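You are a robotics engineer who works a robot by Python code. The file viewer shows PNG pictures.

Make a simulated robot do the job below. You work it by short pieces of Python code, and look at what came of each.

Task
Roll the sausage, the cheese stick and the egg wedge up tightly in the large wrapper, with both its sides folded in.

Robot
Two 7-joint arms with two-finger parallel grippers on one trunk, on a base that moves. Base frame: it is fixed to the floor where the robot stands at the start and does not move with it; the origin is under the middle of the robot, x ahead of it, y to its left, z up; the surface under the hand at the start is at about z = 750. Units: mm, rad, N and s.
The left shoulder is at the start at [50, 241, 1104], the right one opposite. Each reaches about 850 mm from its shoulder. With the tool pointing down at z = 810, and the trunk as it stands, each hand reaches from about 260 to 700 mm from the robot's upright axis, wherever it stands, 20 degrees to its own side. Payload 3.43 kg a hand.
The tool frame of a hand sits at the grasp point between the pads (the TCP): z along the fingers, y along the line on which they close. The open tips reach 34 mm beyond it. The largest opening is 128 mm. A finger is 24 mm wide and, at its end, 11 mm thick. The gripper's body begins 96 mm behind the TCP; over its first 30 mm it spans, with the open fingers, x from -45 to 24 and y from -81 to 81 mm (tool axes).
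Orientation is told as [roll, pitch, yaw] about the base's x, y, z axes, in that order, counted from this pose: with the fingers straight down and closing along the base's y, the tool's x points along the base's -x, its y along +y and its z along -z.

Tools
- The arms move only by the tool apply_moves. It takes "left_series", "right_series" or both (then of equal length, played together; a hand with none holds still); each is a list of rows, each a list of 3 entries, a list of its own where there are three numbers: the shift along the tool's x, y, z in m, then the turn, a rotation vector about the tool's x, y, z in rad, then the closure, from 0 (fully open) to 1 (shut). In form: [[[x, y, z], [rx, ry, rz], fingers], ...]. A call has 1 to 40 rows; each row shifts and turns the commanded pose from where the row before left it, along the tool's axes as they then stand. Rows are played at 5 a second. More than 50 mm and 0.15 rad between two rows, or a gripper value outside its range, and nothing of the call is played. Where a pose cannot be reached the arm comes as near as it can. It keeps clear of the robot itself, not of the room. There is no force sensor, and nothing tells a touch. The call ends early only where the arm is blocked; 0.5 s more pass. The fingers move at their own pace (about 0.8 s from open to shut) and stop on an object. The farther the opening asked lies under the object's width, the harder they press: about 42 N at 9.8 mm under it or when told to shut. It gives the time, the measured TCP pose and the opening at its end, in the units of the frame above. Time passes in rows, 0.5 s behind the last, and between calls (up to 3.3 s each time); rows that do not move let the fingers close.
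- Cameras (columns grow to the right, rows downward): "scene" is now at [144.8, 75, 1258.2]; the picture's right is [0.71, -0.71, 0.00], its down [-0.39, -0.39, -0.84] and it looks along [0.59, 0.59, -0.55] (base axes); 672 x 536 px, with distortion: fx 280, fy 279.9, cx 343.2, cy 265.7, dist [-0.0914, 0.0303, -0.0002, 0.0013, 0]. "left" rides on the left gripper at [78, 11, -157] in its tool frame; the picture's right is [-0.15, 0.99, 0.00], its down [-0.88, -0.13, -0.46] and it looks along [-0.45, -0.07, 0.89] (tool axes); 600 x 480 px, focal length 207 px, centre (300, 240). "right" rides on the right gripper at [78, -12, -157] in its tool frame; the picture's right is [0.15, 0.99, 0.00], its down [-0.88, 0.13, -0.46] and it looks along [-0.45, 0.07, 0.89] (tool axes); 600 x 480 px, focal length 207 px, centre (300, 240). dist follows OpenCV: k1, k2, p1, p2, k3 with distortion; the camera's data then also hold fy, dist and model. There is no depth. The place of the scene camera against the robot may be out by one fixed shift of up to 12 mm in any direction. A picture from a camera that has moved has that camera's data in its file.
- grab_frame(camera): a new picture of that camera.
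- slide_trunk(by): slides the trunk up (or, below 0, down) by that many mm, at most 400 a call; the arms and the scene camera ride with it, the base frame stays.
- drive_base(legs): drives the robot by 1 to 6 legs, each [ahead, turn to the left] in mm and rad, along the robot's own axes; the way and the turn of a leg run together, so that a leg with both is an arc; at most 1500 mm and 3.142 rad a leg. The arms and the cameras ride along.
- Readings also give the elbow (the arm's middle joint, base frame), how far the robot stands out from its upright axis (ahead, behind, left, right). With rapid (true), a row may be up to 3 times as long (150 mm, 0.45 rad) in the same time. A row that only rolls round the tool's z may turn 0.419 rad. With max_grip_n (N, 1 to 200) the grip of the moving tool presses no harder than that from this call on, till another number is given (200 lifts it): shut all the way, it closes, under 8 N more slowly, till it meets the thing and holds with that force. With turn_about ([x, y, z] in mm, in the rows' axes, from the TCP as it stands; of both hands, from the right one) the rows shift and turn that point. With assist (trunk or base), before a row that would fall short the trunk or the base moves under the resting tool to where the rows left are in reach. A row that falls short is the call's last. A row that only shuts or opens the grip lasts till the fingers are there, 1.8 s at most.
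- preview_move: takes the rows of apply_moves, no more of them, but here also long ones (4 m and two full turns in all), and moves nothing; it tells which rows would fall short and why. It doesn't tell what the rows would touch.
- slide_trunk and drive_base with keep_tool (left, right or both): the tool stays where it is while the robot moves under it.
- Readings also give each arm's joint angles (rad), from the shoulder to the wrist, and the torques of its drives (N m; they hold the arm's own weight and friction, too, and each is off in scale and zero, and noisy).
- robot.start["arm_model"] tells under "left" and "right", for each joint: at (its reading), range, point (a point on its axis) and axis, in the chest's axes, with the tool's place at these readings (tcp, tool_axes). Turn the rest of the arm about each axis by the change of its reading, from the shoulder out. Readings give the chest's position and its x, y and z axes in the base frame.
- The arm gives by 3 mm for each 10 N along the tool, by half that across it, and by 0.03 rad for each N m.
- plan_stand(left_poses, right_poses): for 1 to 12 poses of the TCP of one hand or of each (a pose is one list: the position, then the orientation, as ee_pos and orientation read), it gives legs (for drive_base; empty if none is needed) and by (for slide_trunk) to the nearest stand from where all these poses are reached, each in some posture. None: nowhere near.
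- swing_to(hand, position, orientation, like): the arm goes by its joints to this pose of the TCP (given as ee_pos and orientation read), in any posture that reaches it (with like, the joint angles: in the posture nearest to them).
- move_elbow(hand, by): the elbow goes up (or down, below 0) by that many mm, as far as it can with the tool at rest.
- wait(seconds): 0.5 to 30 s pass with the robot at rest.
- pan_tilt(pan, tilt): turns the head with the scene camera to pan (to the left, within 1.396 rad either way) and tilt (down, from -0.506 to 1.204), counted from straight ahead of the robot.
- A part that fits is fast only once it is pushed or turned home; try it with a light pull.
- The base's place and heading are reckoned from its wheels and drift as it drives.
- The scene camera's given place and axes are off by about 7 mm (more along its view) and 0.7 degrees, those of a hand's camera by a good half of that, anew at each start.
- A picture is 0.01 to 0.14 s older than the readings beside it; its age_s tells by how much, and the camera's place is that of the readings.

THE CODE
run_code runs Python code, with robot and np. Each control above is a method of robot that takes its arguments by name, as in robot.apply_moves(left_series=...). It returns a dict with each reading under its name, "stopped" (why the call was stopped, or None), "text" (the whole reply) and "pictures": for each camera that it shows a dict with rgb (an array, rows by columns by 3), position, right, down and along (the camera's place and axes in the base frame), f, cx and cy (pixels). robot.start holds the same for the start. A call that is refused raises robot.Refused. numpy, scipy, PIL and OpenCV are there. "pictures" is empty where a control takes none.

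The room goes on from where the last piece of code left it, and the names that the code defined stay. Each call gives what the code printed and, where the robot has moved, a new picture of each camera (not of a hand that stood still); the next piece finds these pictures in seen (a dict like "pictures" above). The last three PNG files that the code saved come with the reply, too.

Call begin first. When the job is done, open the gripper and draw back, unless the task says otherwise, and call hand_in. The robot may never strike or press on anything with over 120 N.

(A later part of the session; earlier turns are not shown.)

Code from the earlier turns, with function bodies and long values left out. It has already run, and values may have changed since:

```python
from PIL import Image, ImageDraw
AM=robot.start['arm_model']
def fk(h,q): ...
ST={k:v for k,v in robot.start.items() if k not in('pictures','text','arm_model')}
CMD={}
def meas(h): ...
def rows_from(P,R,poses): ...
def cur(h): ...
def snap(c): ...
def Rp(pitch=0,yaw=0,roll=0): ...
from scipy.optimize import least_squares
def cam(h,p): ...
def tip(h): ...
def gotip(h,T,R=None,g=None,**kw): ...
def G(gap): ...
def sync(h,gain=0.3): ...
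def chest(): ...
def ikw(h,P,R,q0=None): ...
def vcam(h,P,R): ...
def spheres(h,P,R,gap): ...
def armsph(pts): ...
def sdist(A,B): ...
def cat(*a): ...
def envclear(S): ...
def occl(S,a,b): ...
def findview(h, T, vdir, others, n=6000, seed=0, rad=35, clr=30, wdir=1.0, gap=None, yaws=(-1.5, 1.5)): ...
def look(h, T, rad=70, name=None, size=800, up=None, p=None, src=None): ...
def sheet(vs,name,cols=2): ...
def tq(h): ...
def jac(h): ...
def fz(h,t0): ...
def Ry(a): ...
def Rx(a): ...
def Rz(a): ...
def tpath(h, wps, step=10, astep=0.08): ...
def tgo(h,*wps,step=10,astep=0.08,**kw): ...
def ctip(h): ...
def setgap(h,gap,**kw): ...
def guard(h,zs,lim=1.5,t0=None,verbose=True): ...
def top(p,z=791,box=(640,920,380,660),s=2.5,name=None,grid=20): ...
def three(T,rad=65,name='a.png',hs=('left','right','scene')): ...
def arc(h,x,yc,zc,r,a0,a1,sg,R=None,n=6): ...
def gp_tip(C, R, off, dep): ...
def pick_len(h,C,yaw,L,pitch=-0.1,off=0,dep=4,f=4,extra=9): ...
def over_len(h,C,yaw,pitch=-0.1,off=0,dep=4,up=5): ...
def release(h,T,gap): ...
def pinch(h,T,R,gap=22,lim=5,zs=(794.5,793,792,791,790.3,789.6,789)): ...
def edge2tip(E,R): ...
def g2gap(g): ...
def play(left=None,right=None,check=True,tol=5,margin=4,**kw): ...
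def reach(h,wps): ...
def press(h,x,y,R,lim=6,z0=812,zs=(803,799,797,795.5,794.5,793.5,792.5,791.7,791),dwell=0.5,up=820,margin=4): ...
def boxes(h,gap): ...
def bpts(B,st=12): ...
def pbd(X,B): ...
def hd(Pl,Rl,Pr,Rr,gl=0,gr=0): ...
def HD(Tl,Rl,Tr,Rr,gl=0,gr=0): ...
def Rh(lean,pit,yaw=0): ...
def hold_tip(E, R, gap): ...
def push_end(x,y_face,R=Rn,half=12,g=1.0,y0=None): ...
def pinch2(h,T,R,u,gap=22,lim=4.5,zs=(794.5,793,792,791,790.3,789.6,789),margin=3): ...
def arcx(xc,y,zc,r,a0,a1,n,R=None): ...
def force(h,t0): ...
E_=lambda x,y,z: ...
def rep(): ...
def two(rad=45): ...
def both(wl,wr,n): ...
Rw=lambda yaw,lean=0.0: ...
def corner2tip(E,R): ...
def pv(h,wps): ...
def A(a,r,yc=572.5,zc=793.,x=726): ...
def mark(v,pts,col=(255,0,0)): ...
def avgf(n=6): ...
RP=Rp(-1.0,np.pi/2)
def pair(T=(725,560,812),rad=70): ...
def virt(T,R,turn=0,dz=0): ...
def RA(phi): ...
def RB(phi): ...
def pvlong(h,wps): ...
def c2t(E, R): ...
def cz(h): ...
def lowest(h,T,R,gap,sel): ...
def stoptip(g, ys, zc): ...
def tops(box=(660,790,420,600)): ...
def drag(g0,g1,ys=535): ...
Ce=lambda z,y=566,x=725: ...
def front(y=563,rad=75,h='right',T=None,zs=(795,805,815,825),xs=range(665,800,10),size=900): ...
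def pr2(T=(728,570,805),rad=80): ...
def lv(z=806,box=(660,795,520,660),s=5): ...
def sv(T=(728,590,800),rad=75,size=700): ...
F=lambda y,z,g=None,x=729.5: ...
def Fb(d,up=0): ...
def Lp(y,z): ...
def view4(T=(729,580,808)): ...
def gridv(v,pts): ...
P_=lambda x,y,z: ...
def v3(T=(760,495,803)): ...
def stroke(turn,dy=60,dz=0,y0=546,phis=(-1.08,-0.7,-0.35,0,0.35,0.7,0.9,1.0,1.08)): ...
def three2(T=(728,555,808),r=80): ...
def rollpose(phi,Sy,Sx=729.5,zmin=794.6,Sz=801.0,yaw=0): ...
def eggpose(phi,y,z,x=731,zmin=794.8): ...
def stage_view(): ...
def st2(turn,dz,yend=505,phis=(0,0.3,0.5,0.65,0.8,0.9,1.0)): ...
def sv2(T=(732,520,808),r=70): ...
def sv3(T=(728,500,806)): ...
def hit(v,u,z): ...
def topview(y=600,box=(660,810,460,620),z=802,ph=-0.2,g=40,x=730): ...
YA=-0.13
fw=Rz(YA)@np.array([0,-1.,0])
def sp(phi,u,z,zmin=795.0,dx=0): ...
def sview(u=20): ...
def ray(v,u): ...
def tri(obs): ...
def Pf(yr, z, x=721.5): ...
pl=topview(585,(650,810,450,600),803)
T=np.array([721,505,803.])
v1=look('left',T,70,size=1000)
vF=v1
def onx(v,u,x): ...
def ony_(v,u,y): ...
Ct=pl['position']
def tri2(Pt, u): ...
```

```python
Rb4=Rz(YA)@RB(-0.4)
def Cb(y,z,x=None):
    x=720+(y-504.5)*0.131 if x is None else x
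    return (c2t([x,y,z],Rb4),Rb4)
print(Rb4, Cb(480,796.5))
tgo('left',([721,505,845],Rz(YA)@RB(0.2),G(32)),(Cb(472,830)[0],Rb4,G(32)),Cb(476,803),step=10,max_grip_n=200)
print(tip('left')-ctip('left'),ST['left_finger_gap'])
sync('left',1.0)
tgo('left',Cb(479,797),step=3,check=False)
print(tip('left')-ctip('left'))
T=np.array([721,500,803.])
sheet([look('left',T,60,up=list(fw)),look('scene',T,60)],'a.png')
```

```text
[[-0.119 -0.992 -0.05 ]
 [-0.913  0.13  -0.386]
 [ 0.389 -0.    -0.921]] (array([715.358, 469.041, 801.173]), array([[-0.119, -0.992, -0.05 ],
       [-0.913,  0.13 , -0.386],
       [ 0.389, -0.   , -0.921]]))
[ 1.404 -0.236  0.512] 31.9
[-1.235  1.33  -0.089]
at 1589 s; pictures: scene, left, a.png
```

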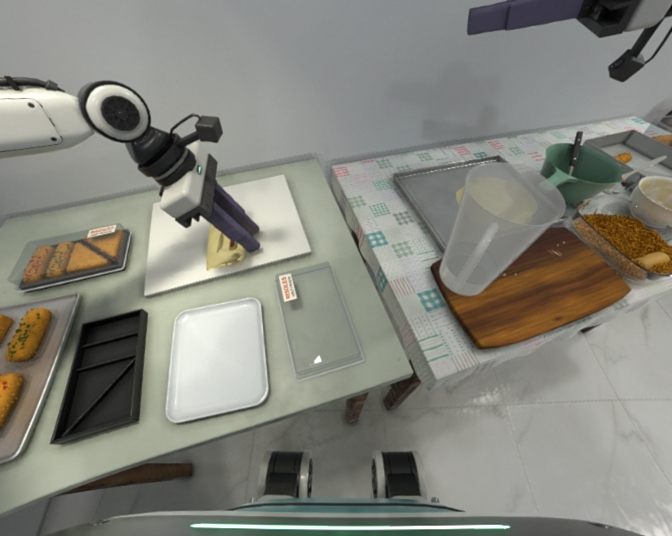

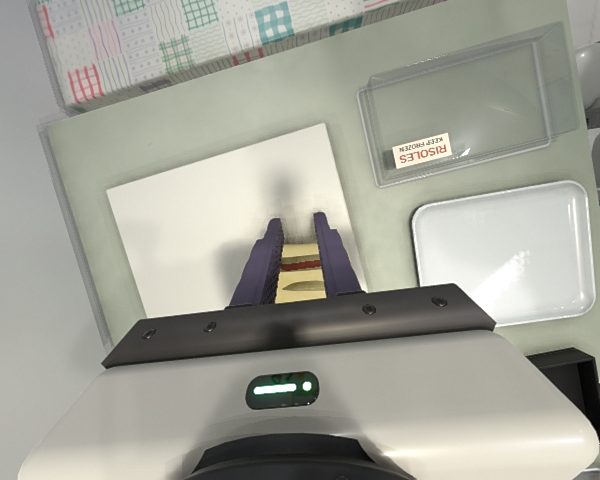

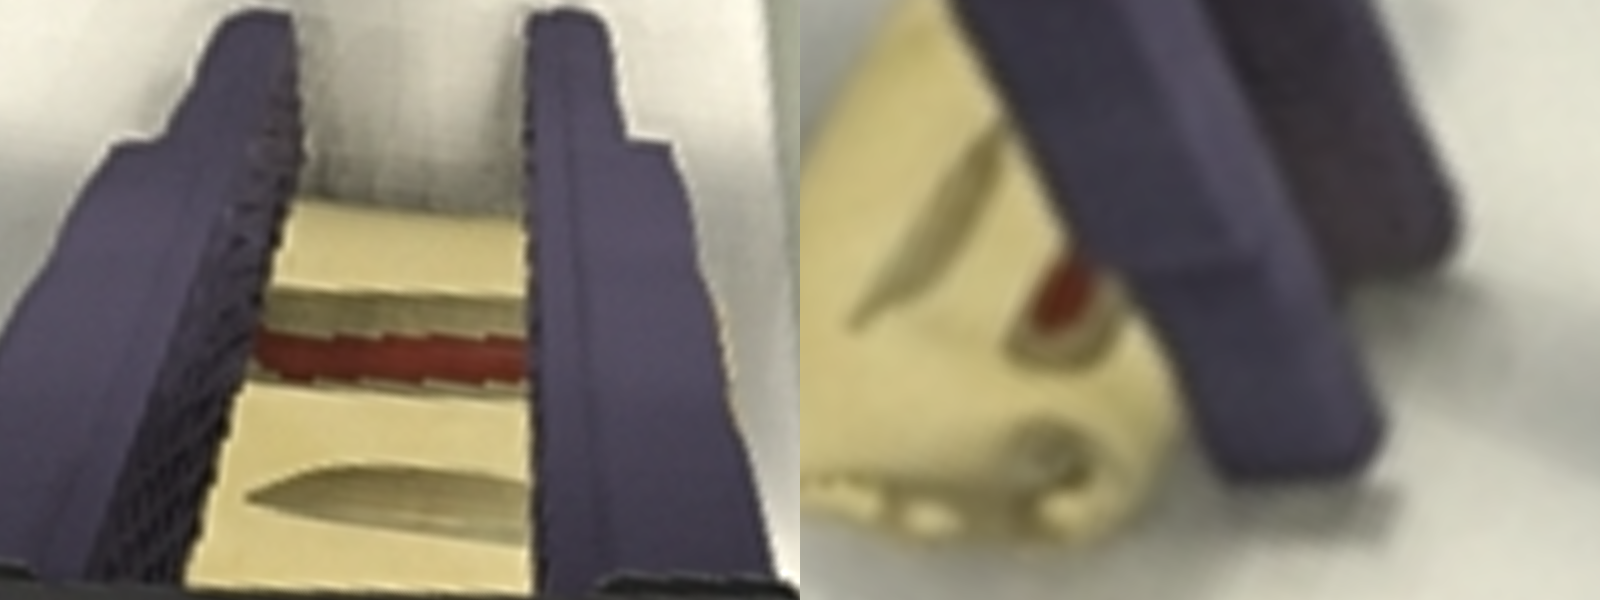

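```python
t0=tq('left')
tgo('left',Cb(482.5,797),Cb(490,802),step=1.5,check=False)
print(tip('left')-ctip('left'),force('left',t0))
T=np.array([721,505,803.])
va=look('left',T,60,up=list(fw)); vb=look('scene',T,60)
sheet([va,vb],'a.png')
```

```text
[-1.476  1.13   0.411] [-0.   1.1  0.6]
at 1592 s; pictures: scene, left, a.png
```

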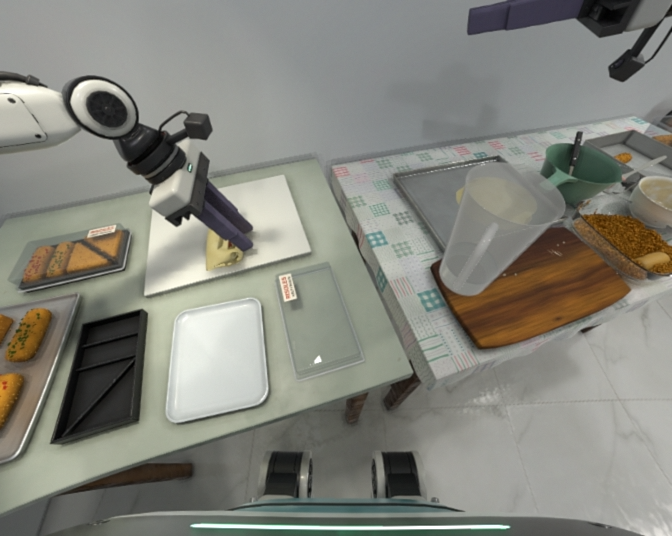

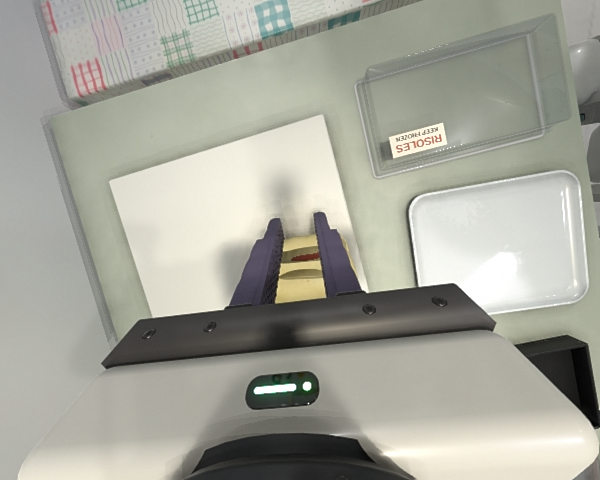

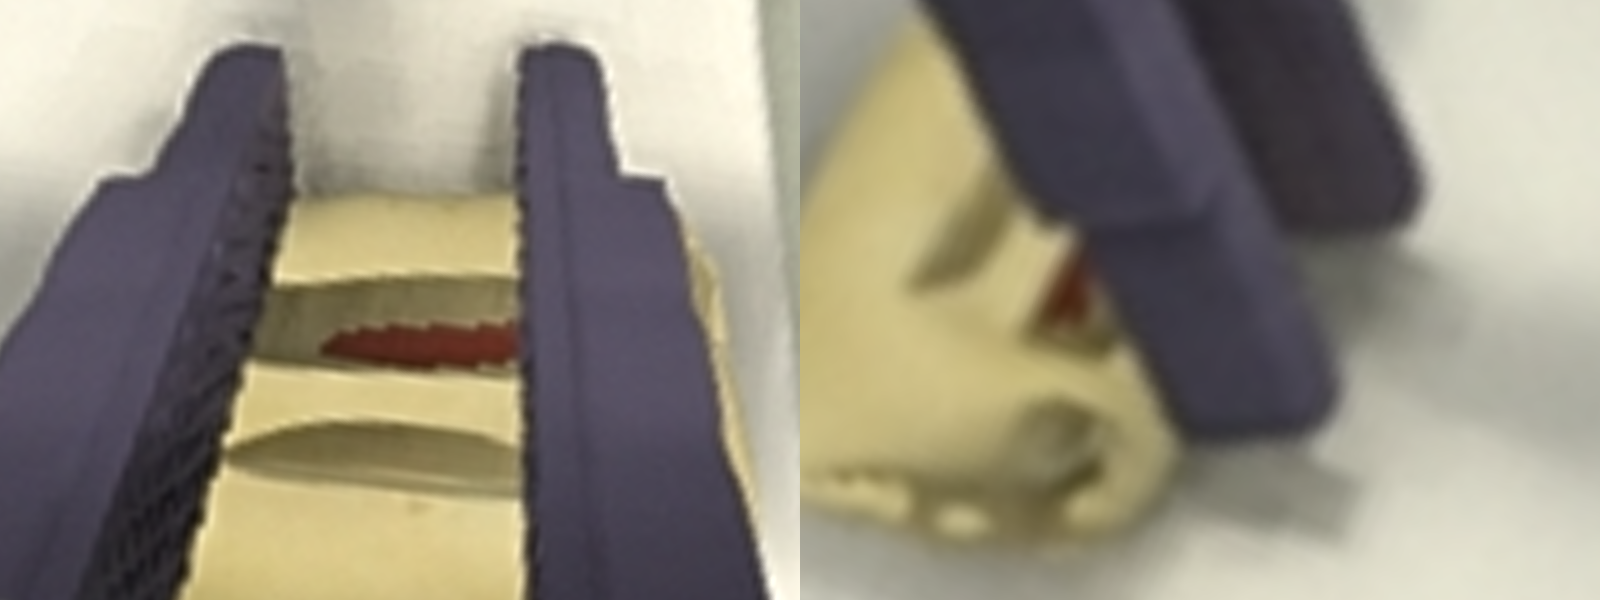

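```python
tgo('left',Cb(498,805),step=1.5,check=False)
print(tip('left')-ctip('left'),force('left',t0))
T=np.array([721,505,803.])
va=look('left',T,60,up=list(fw)); vb=look('scene',T,60)
sheet([va,vb],'a.png')
```

```text
[-1.924  0.13  -0.489] [-0.3  1.   0.5]
at 1594 s; pictures: scene, left, a.png
```

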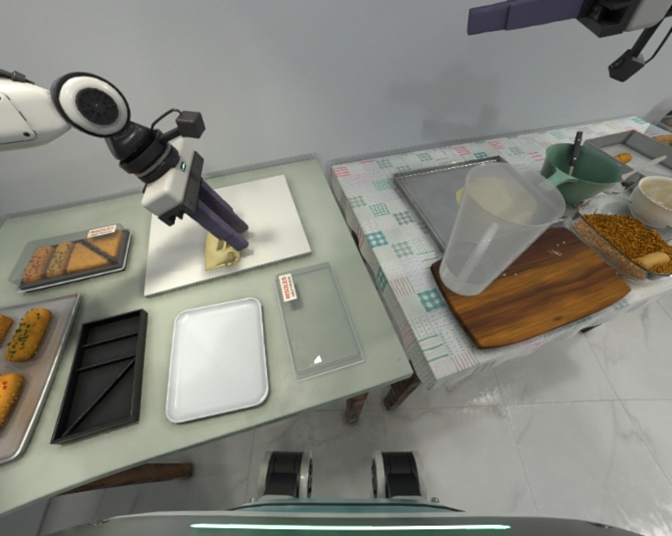

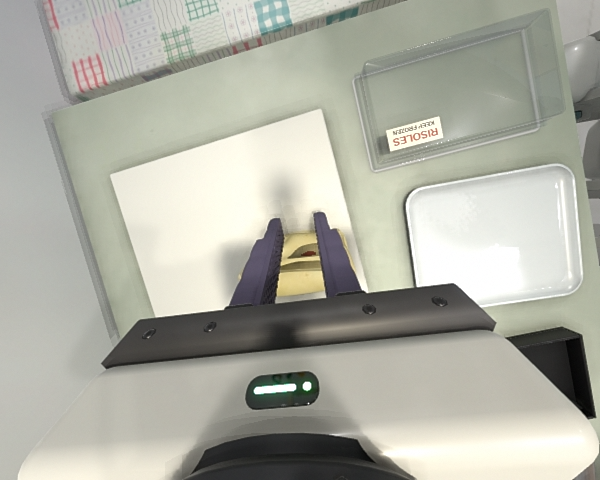

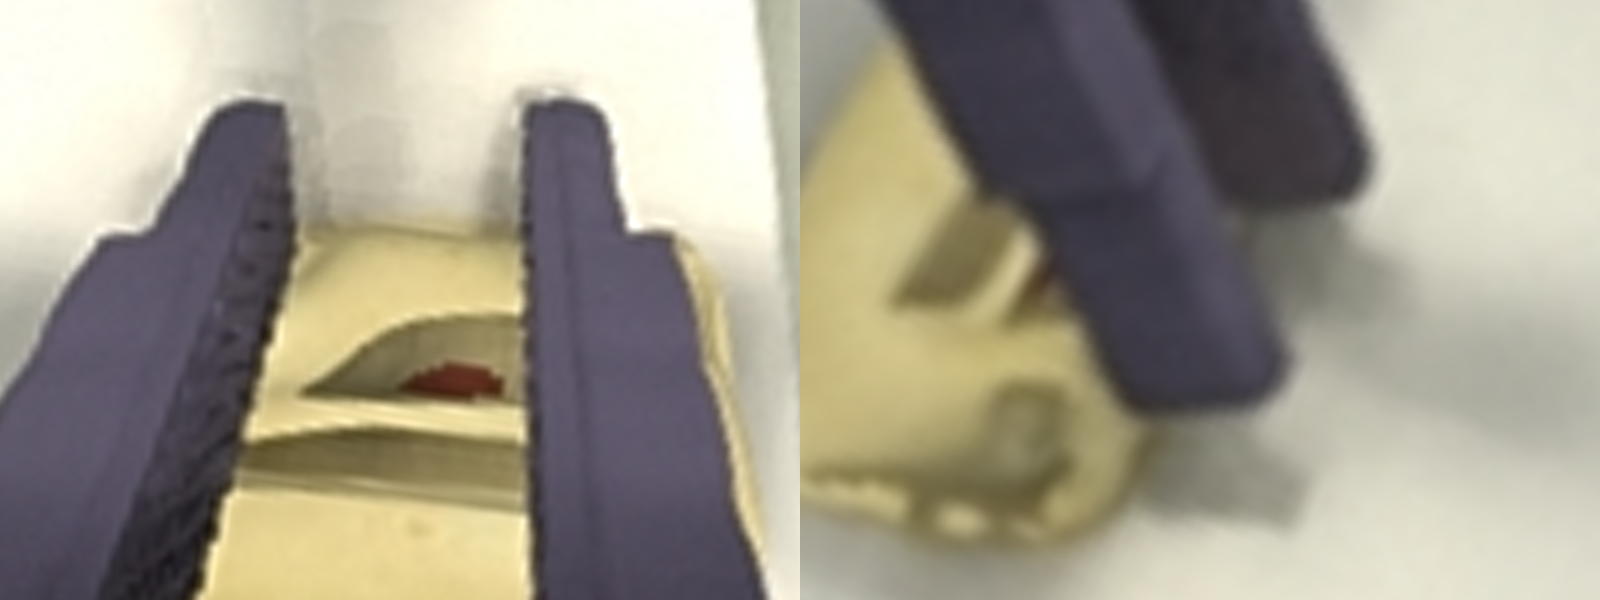

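```python
tgo('left',Cb(505,808),step=1.5,check=False)
print(tip('left')-ctip('left'),force('left',t0))
T=np.array([721,505,803.])
va=look('left',T,60,up=list(fw)); vb=look('scene',T,60)
sheet([va,vb],'a.png')
```

```text
[-2.665  0.801  0.524] [-0.3 -0.3 -0.9]
at 1600 s; pictures: scene, left, a.png
```

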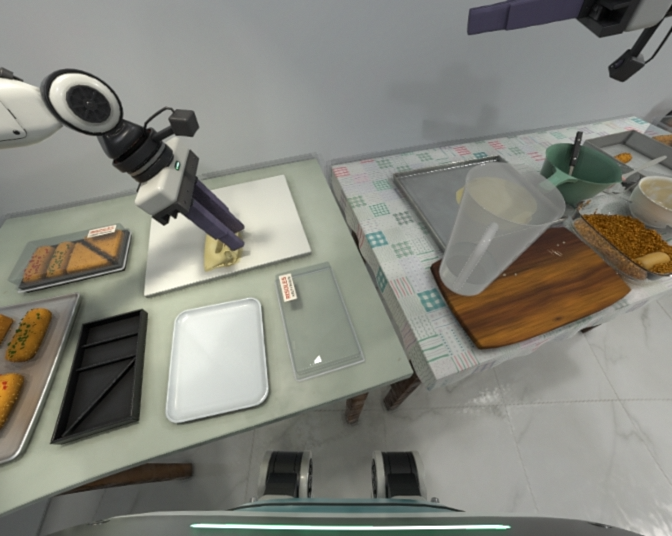

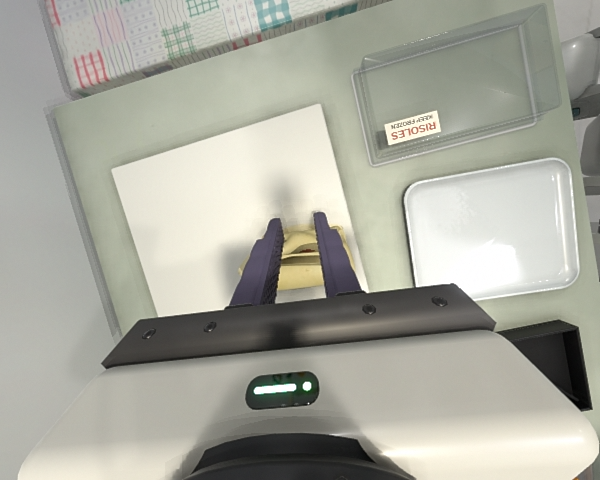

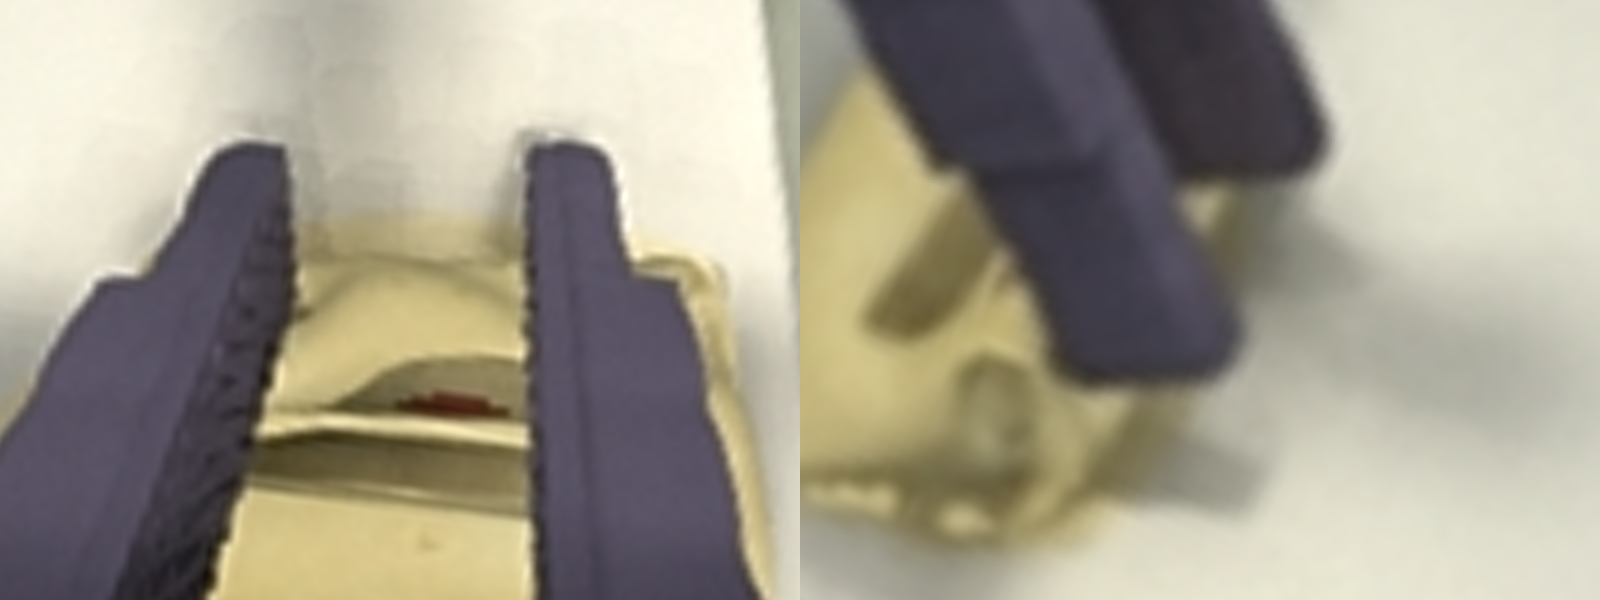

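```python
tgo('left',Cb(508,811),Cb(513,813),Cb(518,814.5),step=1.5,check=False)
print(tip('left')-ctip('left'),force('left',t0))
T=np.array([721,510,803.])
va=look('left',T,60,up=list(fw)); vb=look('scene',T,60)
sheet([va,vb],'c.png')
tgo('left',Cb(521,822),Cb(523,840),step=4,check=False)
CMD.pop('left')
pl=topview(590,(650,810,460,600),803)
```

```text
[-2.695  0.005 -0.176] [-0.7  0.7 -0.2]
[ 716.439  547.415 1059.519]
at 1608 s; pictures: scene, left, c.png, b.png, a.png
```

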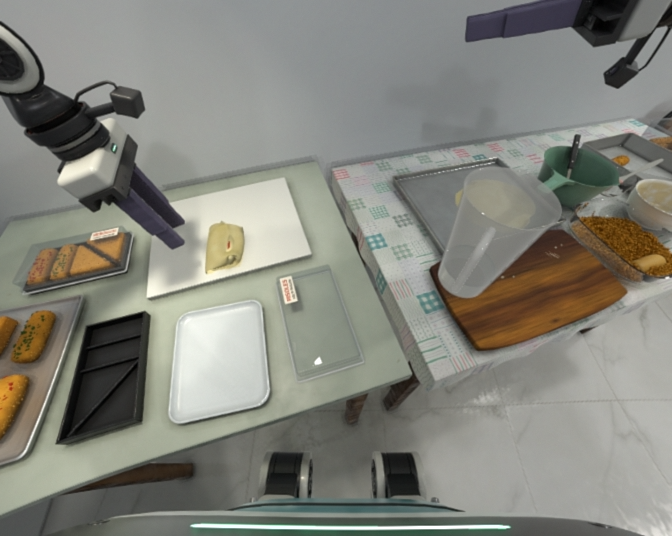

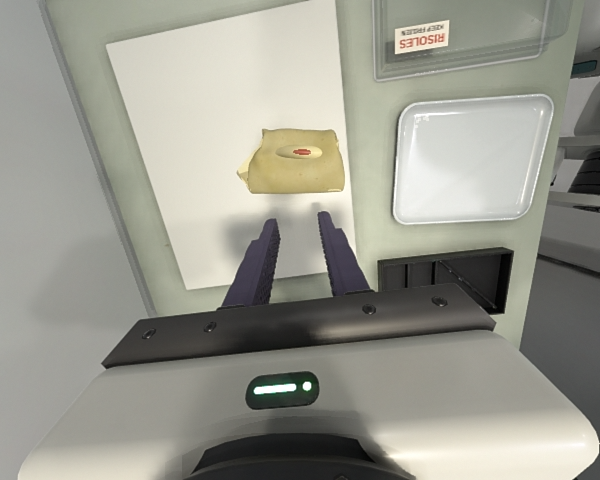

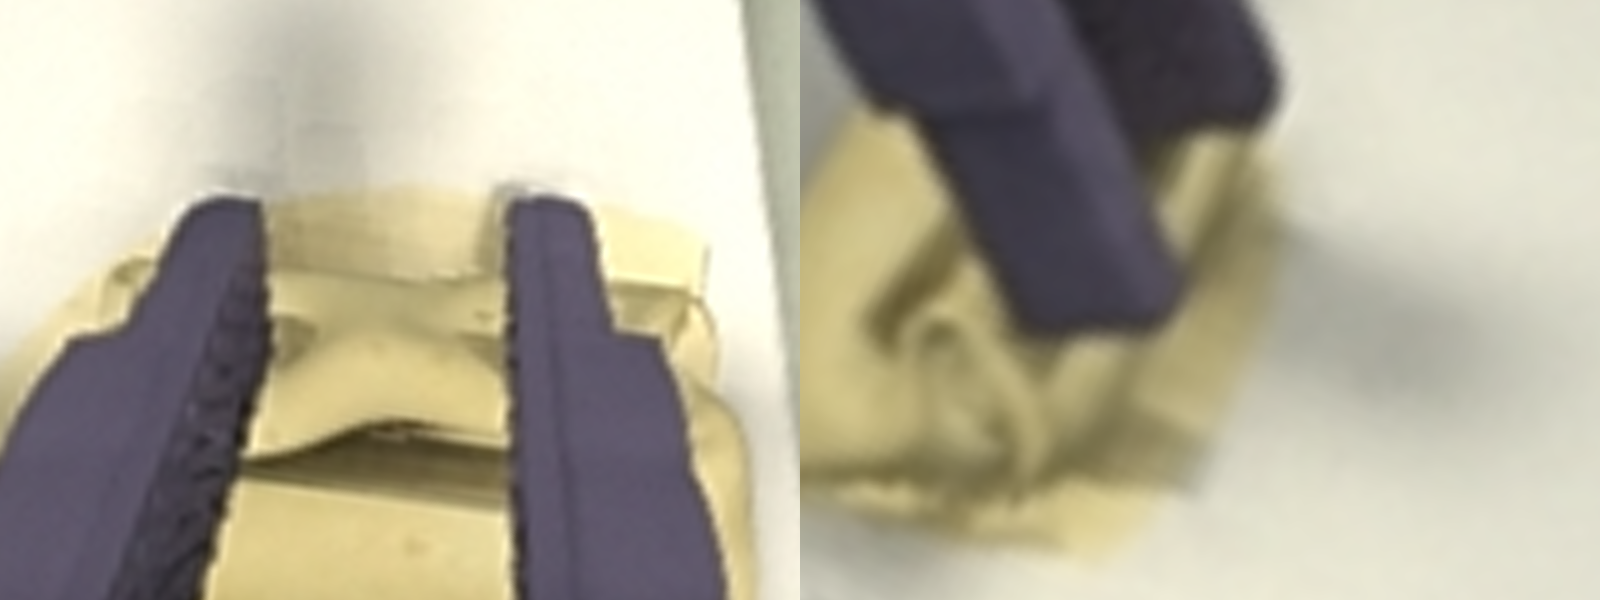

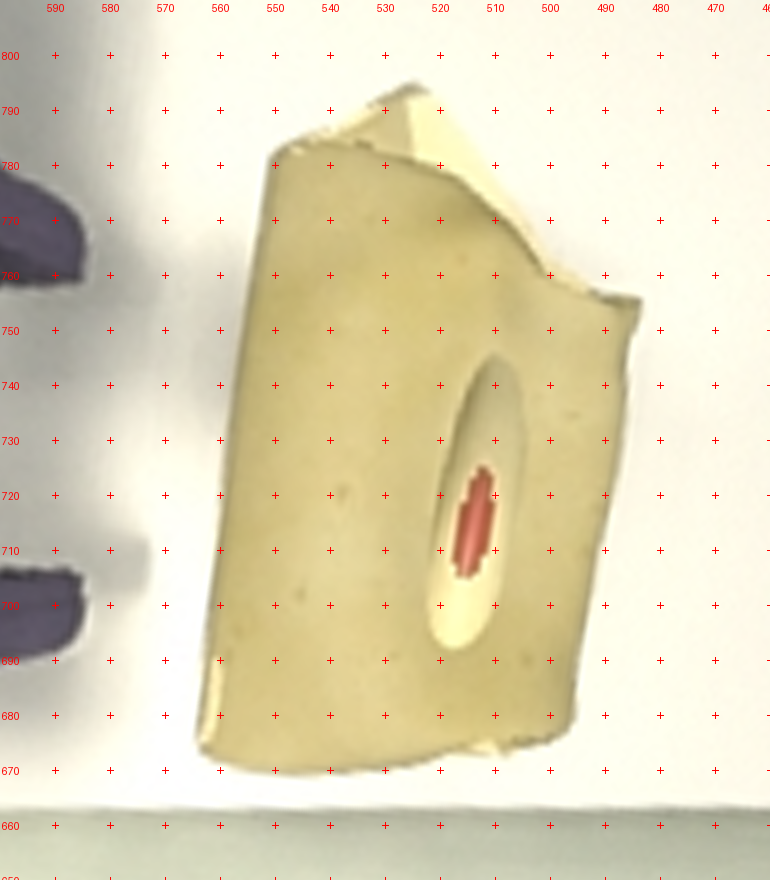

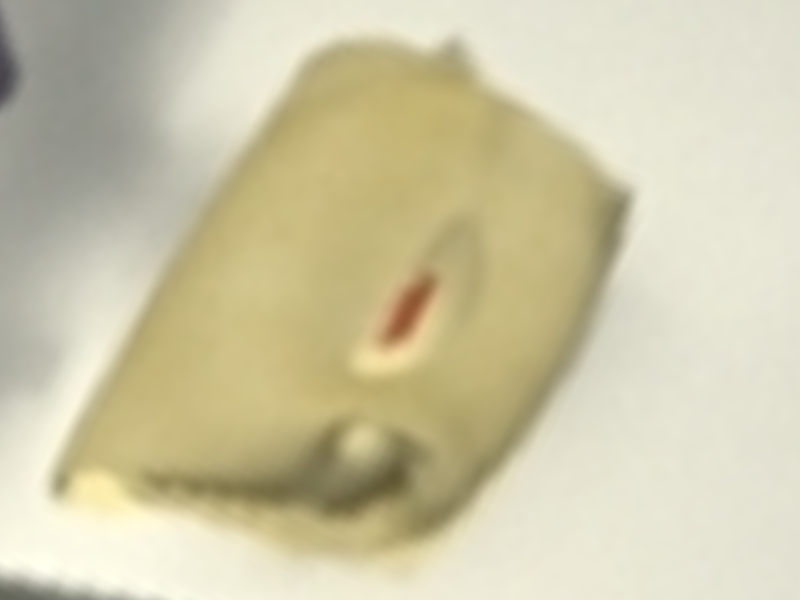

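```python
print('tail end',[hit(va,u,793.2) for u in [(270,203),(390,187),(480,186),(620,205),(705,238),(130,248)]])
print('wall foot',[hit(va,u,796) for u in [(280,272),(390,280),(480,275),(650,285)]])
print(tip('right'),meas('right')[1],ST['right_joints'] if 'right_joints' in ST else [k for k in ST])
```

```text
tail end [array([739.8, 492.3, 793.2]), array([720.8, 492.3, 793.2]), array([706.8, 494. , 793.2]), array([685.7, 499.8, 793.2]), array([673.4, 506.6, 793.2]), array([762.7, 496.4, 793.2])]
wall foot [array([739.3, 503.3, 796. ]), array([722.5, 506.8, 796. ]), array([708.6, 507.8, 796. ]), array([683. , 512.7, 796. ])]
[ 715.759  122.747 1105.054] [[-0.116 -0.848  0.516]
 [-0.186  0.529  0.828]
 [-0.976  0.    -0.219]] ['stopped', 't', 'left_ee_pos', 'left_orientation', 'left_finger_gap', 'left_joint angles', 'left_joint torques', 'left_elbow', 'right_ee_pos', 'right_orientation', 'right_finger_gap', 'right_joint angles', 'right_joint torques', 'right_elbow', 'trunk travel left (down, up)', 'robot x, y, heading', 'stands out', 'chest position', 'chest axes', 'head pan, tilt', "right joints allow a turn about the tool's z of", "left joints allow a turn about the tool's z of", 'stopped in leg 1', 'stopped in leg 2', 'right hand out of reach, approached as far as the arm can']
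at 1608 s; pictures: none, as the robot has not moved
```

```python
RPy=Rz(YA)@RP
print(np.round(Rp(-1.0,np.pi/2)-RP,3))
wps=[([790,200,1100],Rp(-1.35,1.1)),([800,300,1040],Rp(-1.25,1.25)),([770,400,940],Rp(-1.1,1.38)),([716,465,850],RPy),(corner2tip([716,480,805],RPy),RPy),(corner2tip([718,499,793],RPy),RPy)]
q=ST['right_joint angles']; print(np.round(q,2)); print(np.round(AM['right']['range'],2).T)
pts_=tpath('right',wps,30,0.1)
for P,R,g in pts_:
    q,e,jp=ikw('right',P,R,q)
    X=bpts(boxes('right',0),8)@R.T+P
    print(np.round(P+34*R[:,2]),np.round(q,2),round(e,4),'elbow',np.round(jp[3]),'wrist',np.round(jp[5]),'clear',round(envclear(armsph(jp))),'low',round(X[:,2].min()))
print(robot.preview_move(right_series=rows_from(*cur('right'),pts_[:40]))['text'][:500])
```

```text
[[0. 0. 0.]
 [0. 0. 0.]
 [0. 0. 0.]]
[ 2.07  0.7  -2.4   1.02 -2.74 -1.22 -1.68]
[[-1.15 -0.4  -2.57  0.03 -2.86 -2.01 -3.  ]
 [ 2.97  2.57  2.57  2.51  2.86  2.01  3.  ]]
[ 734.  142. 1104.] [ 2.02  0.63 -2.37  0.94 -2.71 -1.23 -1.67] 0.0001 elbow [ 313.   -3. 1202.] wrist [ 600.  -84. 1163.] clear 131 low 1034
[ 753.  161. 1103.] [ 1.98  0.55 -2.35  0.85 -2.69 -1.25 -1.66] 0.0001 elbow [ 336.   12. 1196.] wrist [ 623.  -68. 1162.] clear 130 low 1033
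[ 771.  181. 1101.] [ 1.92  0.46 -2.33  0.74 -2.68 -1.28 -1.64] 0.0 elbow [ 359.   30. 1187.] wrist [ 647.  -51. 1160.] clear 128 low 1032
[ 790.  200. 1100.] [ 1.86  0.36 -2.31  0.58 -2.67 -1.33 -1.61] 0.0 elbow [ 384.   54. 1174.] wrist [ 670.  -35. 1159.] clear 127 low 1031
[ 792.  225. 1085.] [ 1.85  0.31 -2.31  0.58 -2.68 -1.33 -1.62] 0.0001 elbow [ 392.   65. 1170.] wrist [ 682.  -13. 1151.] clear 119 low 1021
[ 795.  250. 1070.] [ 1.82  0.26 -2.32  0.56 -2.69 -1.33 -1.63] 0.0 elbow [ 402.   78. 1164.] wrist [ 695.   10. 1142.] clear 110 low 1011
[ 798.  275. 1055.] [ 1.8   0.2  -2.32  0.52 -2.69 -1.34 -1.63] 0.0 elbow [ 413.   93. 1157.] wrist [ 707.   33. 1134.] clear 102 low 1001
[ 800.  300. 1040.] [ 1.76  0.13 -2.32  0.45 -2.71 -1.36 -1.62] 0.0 elbow [ 424.  112. 1146.] wrist [ 719.   57. 1125.] clear 93 low 991
[ 794.  320. 1020.] [ 1.77  0.13 -2.33  0.54 -2.72 -1.3  -1.66] 0.0 elbow [ 424.  113. 1150.] wrist [ 720.   77. 1113.] clear 81 low 977
[ 788.  340. 1000.] [ 1.78  0.11 -2.34  0.61 -2.73 -1.25 -1.68] 0.0001 elbow [ 425.  116. 1151.] wrist [ 721.   98. 1100.] clear 68 low 964
[782. 360. 980.] [ 1.77  0.09 -2.35  0.65 -2.74 -1.21 -1.7 ] 0.0001 elbow [ 428.  123. 1150.] wrist [ 722.  120. 1088.] clear 56 low 950
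[776. 380. 960.] [ 1.76  0.06 -2.36  0.68 -2.76 -1.18 -1.72] 0.0 elbow [ 432.  131. 1148.] wrist [ 723.  142. 1075.] clear 43 low 936
[770. 400. 940.] [ 1.75  0.03 -2.37  0.7  -2.77 -1.15 -1.73] 0.0 elbow [ 436.  141. 1144.] wrist [ 724.  164. 1062.] clear 30 low 923
[759. 413. 922.] [ 1.76  0.03 -2.37  0.79 -2.77 -1.08 -1.76] 0.0001 elbow [ 435.  139. 1146.] wrist [ 717.  179. 1049.] clear 17 low 909
[748. 426. 904.] [ 1.76  0.03 -2.38  0.86 -2.78 -1.02 -1.78] 0.0 elbow [ 435.  140. 1147.] wrist [ 709.  194. 1036.] clear 4 low 894
[738. 439. 886.] [ 1.76  0.02 -2.38  0.92 -2.79 -0.97 -1.8 ] 0.0 elbow [ 436.  142. 1146.] wrist [ 702.  209. 1023.] clear -9 low 876
[727. 452. 868.] [ 1.75  0.01 -2.38  0.97 -2.79 -0.91 -1.82] 0.0 elbow [ 437.  145. 1144.] wrist [ 694.  224. 1009.] clear -17 low 858
[716. 465. 850.] [ 1.74 -0.   -2.39  1.01 -2.8  -0.86 -1.83] 0.0 elbow [ 439.  149. 1141.] wrist [687. 240. 996.] clear -18 low 840
[716. 476. 833.] [ 1.7  -0.03 -2.39  0.98 -2.8  -0.85 -1.85] 0.0 elbow [ 443.  158. 1127.] wrist [687. 250. 978.] clear -29 low 822
[717. 486. 815.] [ 1.65 -0.06 -2.39  0.94 -2.8  -0.84 -1.86] 0.0 elbow [ 446.  166. 1113.] wrist [687. 261. 961.] clear -46 low 805
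[719. 505. 803.] [ 1.61 -0.11 -2.39  0.89 -2.8  -0.82 -1.85] 0.0 elbow [ 449.  182. 1101.] wrist [689. 280. 949.] clear -35 low 793
every row is in reach
at 1608 s; pictures: scene
```

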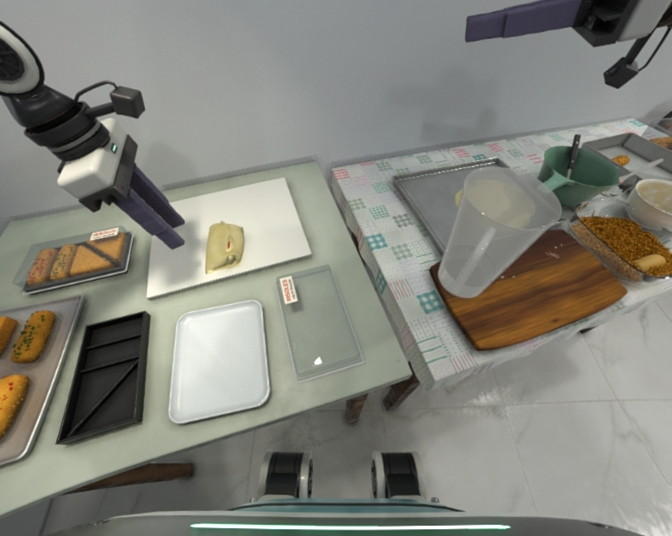

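```python
ps=snap('scene'); pr=cam('right',snap('right')); plj=cam('left',snap('left'))
vj1=look('scene',(540,160,900),160,p=ps); vj2=look('right',(540,160,900),160,p=pr)
print(pr['position'],ps['position'])
sheet([vj1,vj2],'a.png'); Image.fromarray(pr['rgb']).save('b.png')
```

```text
[ 616.391  -59.353 1076.65 ] [ 321.4  430.1 1219.9]
at 1608 s; pictures: a.png, b.png
```

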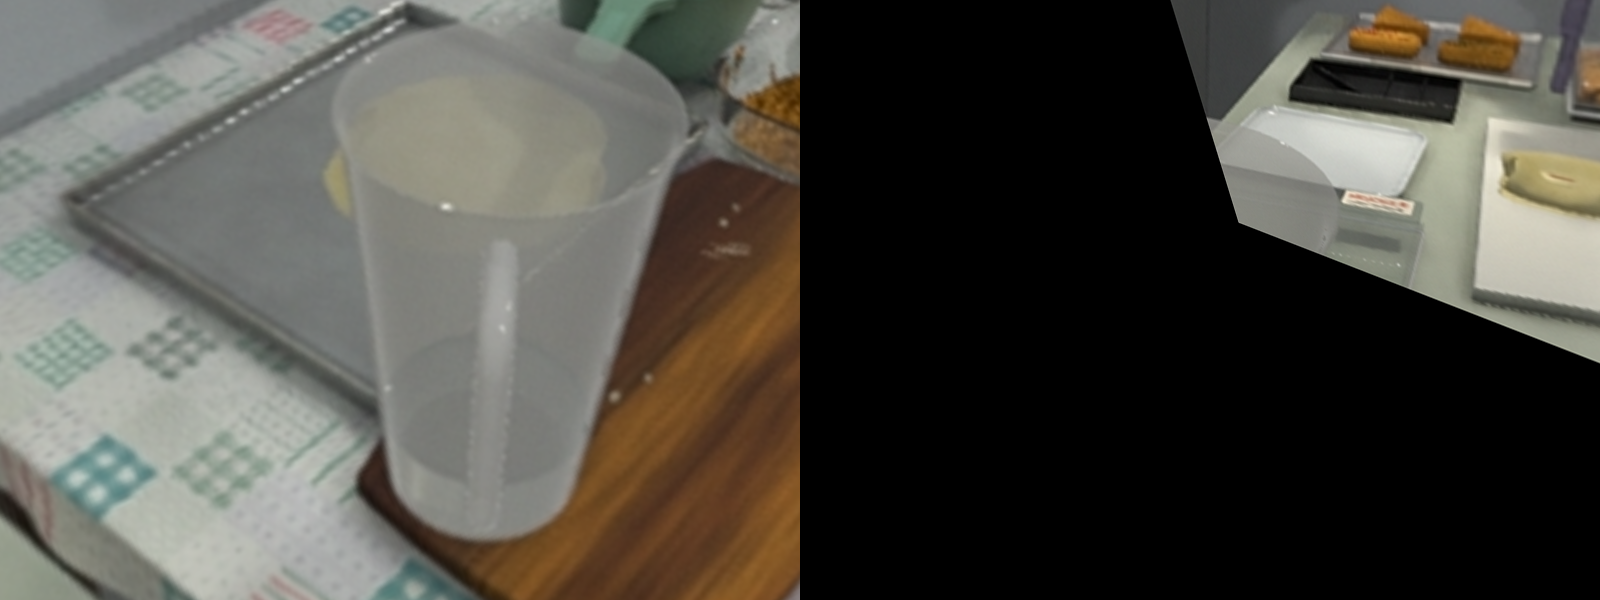

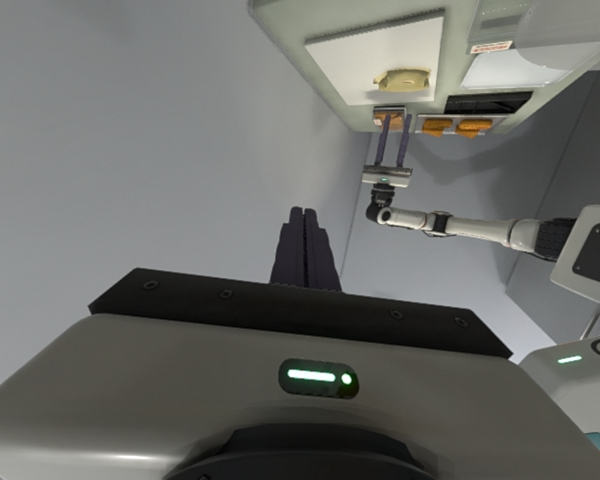

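```python
rim1=[(333,112),(350,160),(447,207),(520,216),(600,205),(660,170),(688,125),(660,72),(590,32),(480,22),(400,37),(350,72)]
rim2=[(425,128),(483,142),(520,165),(537,195)]
for z in (930,940,950,960,970,980):
    A_=np.array([hit(vj1,u,z)[:2] for u in rim1]); B_=np.array([hit(vj2,u,z)[:2] for u in rim2])
    s_=least_squares(lambda p:np.linalg.norm(A_-p[:2],axis=1)-p[2],[540,160,60]).x
    print(z,np.round(s_,1),np.round(np.linalg.norm(B_-s_[:2],axis=1)-s_[2],1))
print('foot',[hit(vj1,u,800) for u in [(385,480),(480,540),(575,490)]])
```

```text
930 [561.4  58.   76.9] [125.3 115.4  97.8  74.9]
940 [553.   70.8  74.3] [91.4 83.7 69.  49.1]
950 [544.8  83.6  71.6] [58.2 53.2 42.  26.2]
960 [536.5  96.5  69. ] [26.  25.  18.8  8.9]
970 [528.2 109.3  66.3] [-3.2  2.4  3.7  2.3]
980 [520.  122.2  63.7] [-21.9  -6.8   3.5  10.7]
foot [array([538.3, 172.9, 800. ]), array([485.7, 172.4, 800. ]), array([468.7, 123.8, 800. ])]
at 1608 s; pictures: none, as the robot has not moved
```

```python
def jugclear(jp,P,R):
    C,r=armsph(jp); d=np.hypot(np.maximum(np.hypot(C[:,0]-526,C[:,1]-112)-70,0),np.maximum(C[:,2]-972,0))-r
    X=bpts(boxes('right',0),8)@R.T+P
    d2=np.hypot(np.maximum(np.hypot(X[:,0]-526,X[:,1]-112)-70,0),np.maximum(X[:,2]-972,0))
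    return round(d.min()),round(d2.min())
RQ=Rz(-0.04)@RP
wps=[([790,200,1100],Rp(-1.35,1.1)),([800,300,1040],Rp(-1.25,1.25)),([770,400,950],Rp(-1.1,1.42)),([718,465,860],RQ),(corner2tip([718,480,805],RQ),RQ),(corner2tip([718,499,793],RQ),RQ)]
q=ST['right_joint angles']
pts_=tpath('right',wps,30,0.1); mn=[]
for P,R,g in pts_:
    q,e,jp=ikw('right',P,R,q); mn.append(jugclear(jp,P,R))
print(mn,np.round(q,2),np.round(jp[3]),np.round(jp[5]))
print(robot.preview_move(right_series=rows_from(*cur('right'),pts_[:40]))['text'][:300])
tgo('right',*wps[:3],step=20)
print(tip('right'),ST['right_elbow'],np.round(ST['right_joint angles'],2))
```

```text
[(175, 113), (166, 113), (157, 117), (145, 125), (137, 120), (129, 118), (120, 118), (111, 116), (105, 108), (98, 101), (91, 98), (85, 97), (79, 101), (72, 97), (65, 89), (59, 83), (54, 77), (50, 73), (36, 72), (25, 77), (28, 87)] [ 1.56 -0.17 -2.41  0.69 -2.83 -1.   -1.85] [ 452.  201. 1083.] [709. 278. 949.]
every row is in reach
[769.672 401.438 948.717] [438.8, 149.0, 1133.5] [ 1.74 -0.01 -2.35  0.59 -2.8  -1.25 -1.7 ]
at 1612 s; pictures: scene, right
```

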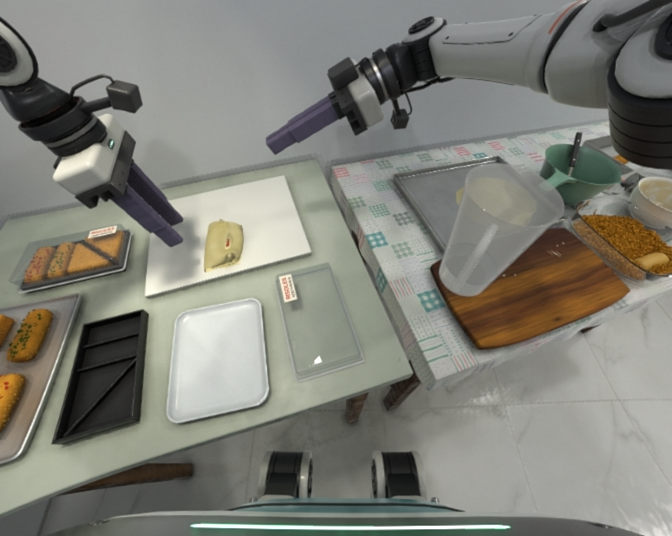

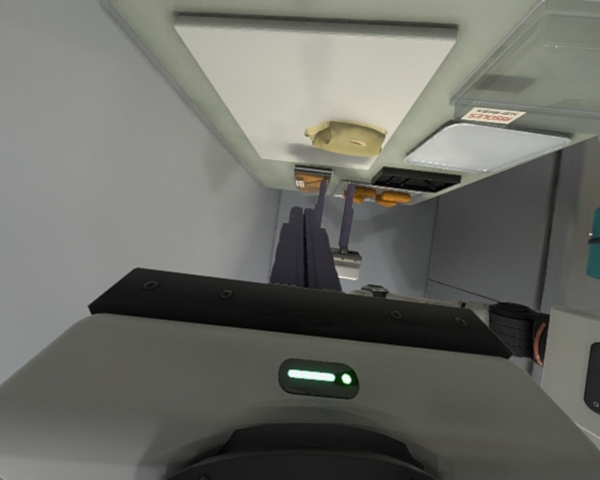

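```python
def jc():
    c,Rc=chest(); jp=fk('right',ST['right_joint angles'])[2]@Rc.T+c; return jugclear(jp,*meas('right')),np.round(jp[3]),np.round(jp[5])
tgo('right',([722,465,865],RQ),step=15)
print(tip('right'),jc(),np.round(ST['right_joint angles'],2))
if jc()[0][0]>35:
    tgo('right',(corner2tip([720,474,818],RQ),RQ),step=8)
    print(tip('right'),cz('right'),jc(),np.round(ST['right_joint angles'],2))
Image.fromarray(look('right',(720,500,803),70,size=1000)['rgb']).save('a.png')
```

```text
[721.04  464.628 863.788] ((50, 77), array([ 445.,  166., 1126.]), array([ 713.,  238., 1010.])) [ 1.71 -0.06 -2.37  0.82 -2.85 -1.06 -1.79]
[719.14  481.328 827.088] [718.844 474.872 816.977] ((28, 76), array([ 448.,  178., 1100.]), array([711., 252., 974.])) [ 1.63 -0.1  -2.38  0.77 -2.86 -1.02 -1.82]
at 1616 s; pictures: scene, right, a.png
```

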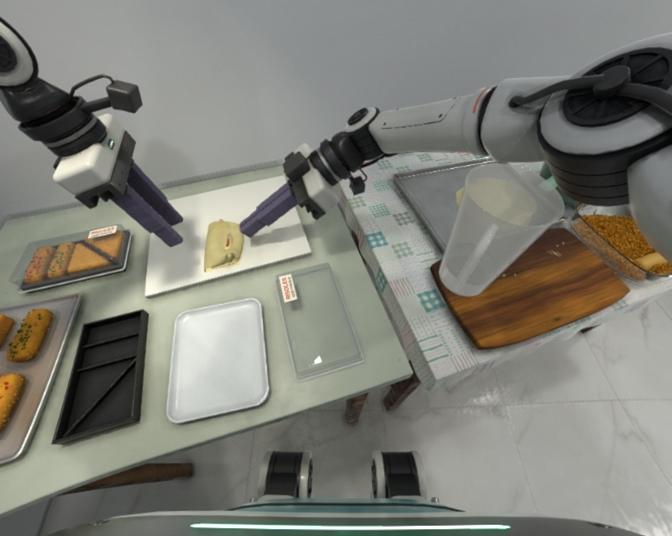

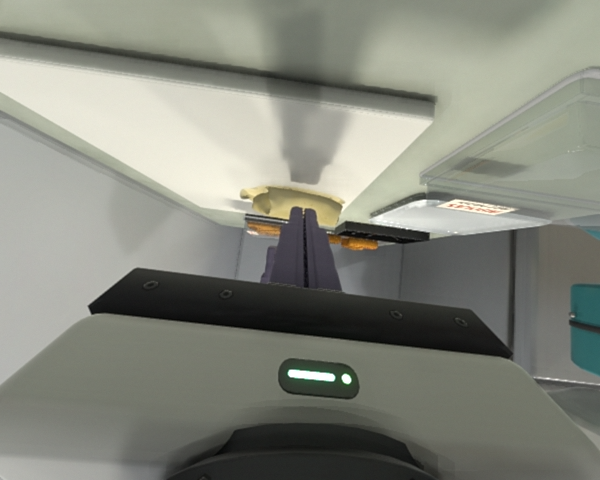

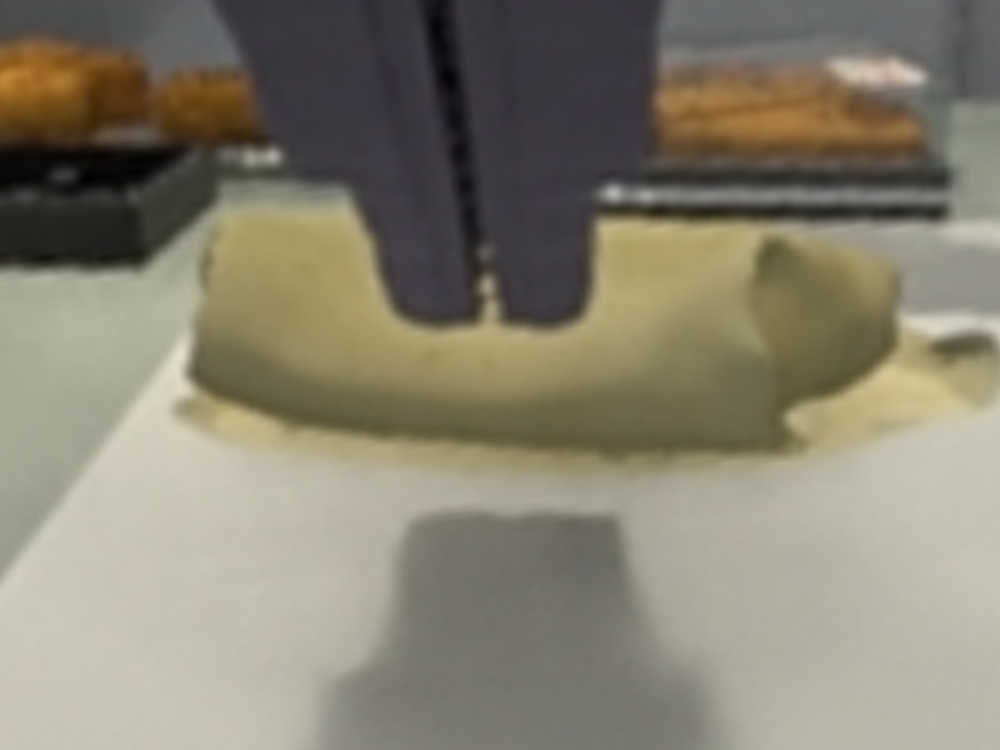

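```python
print(pvlong('right',[(corner2tip([719,490,805],RQ),RQ),(corner2tip([719,499,792],RQ),RQ)]))
tgo('right',([720,450,860],RQ),step=10)
CMD.pop('left',None)
tgo('left',(Cb(500,850)[0],Rb4,G(44)),Cb(478,828),Cb(480,804),step=10,max_grip_n=200)
print(tip('left')-ctip('left'),ST['left_finger_gap'])
t0=tq('left')
tgo('left',Cb(485,797.5),Cb(494,802),Cb(502,805),Cb(507.5,807.5),step=2,check=False)
print(tip('left')-ctip('left'),cz('left'),force('left',t0))
T=np.array([721,510,803.])
va=look('left',T,60,up=list(fw)); vb=look('scene',T,60); vc=look('right',T,60)
sheet([va,vb,vc],'a.png')
```

```text
every row is in reach
[ 1.553  1.246 -0.302] 44.0
[ 0.976 -0.557  0.598] [721.302 506.957 808.109] [0.  0.  0.3]
at 1625 s; pictures: scene, right, left, a.png
```

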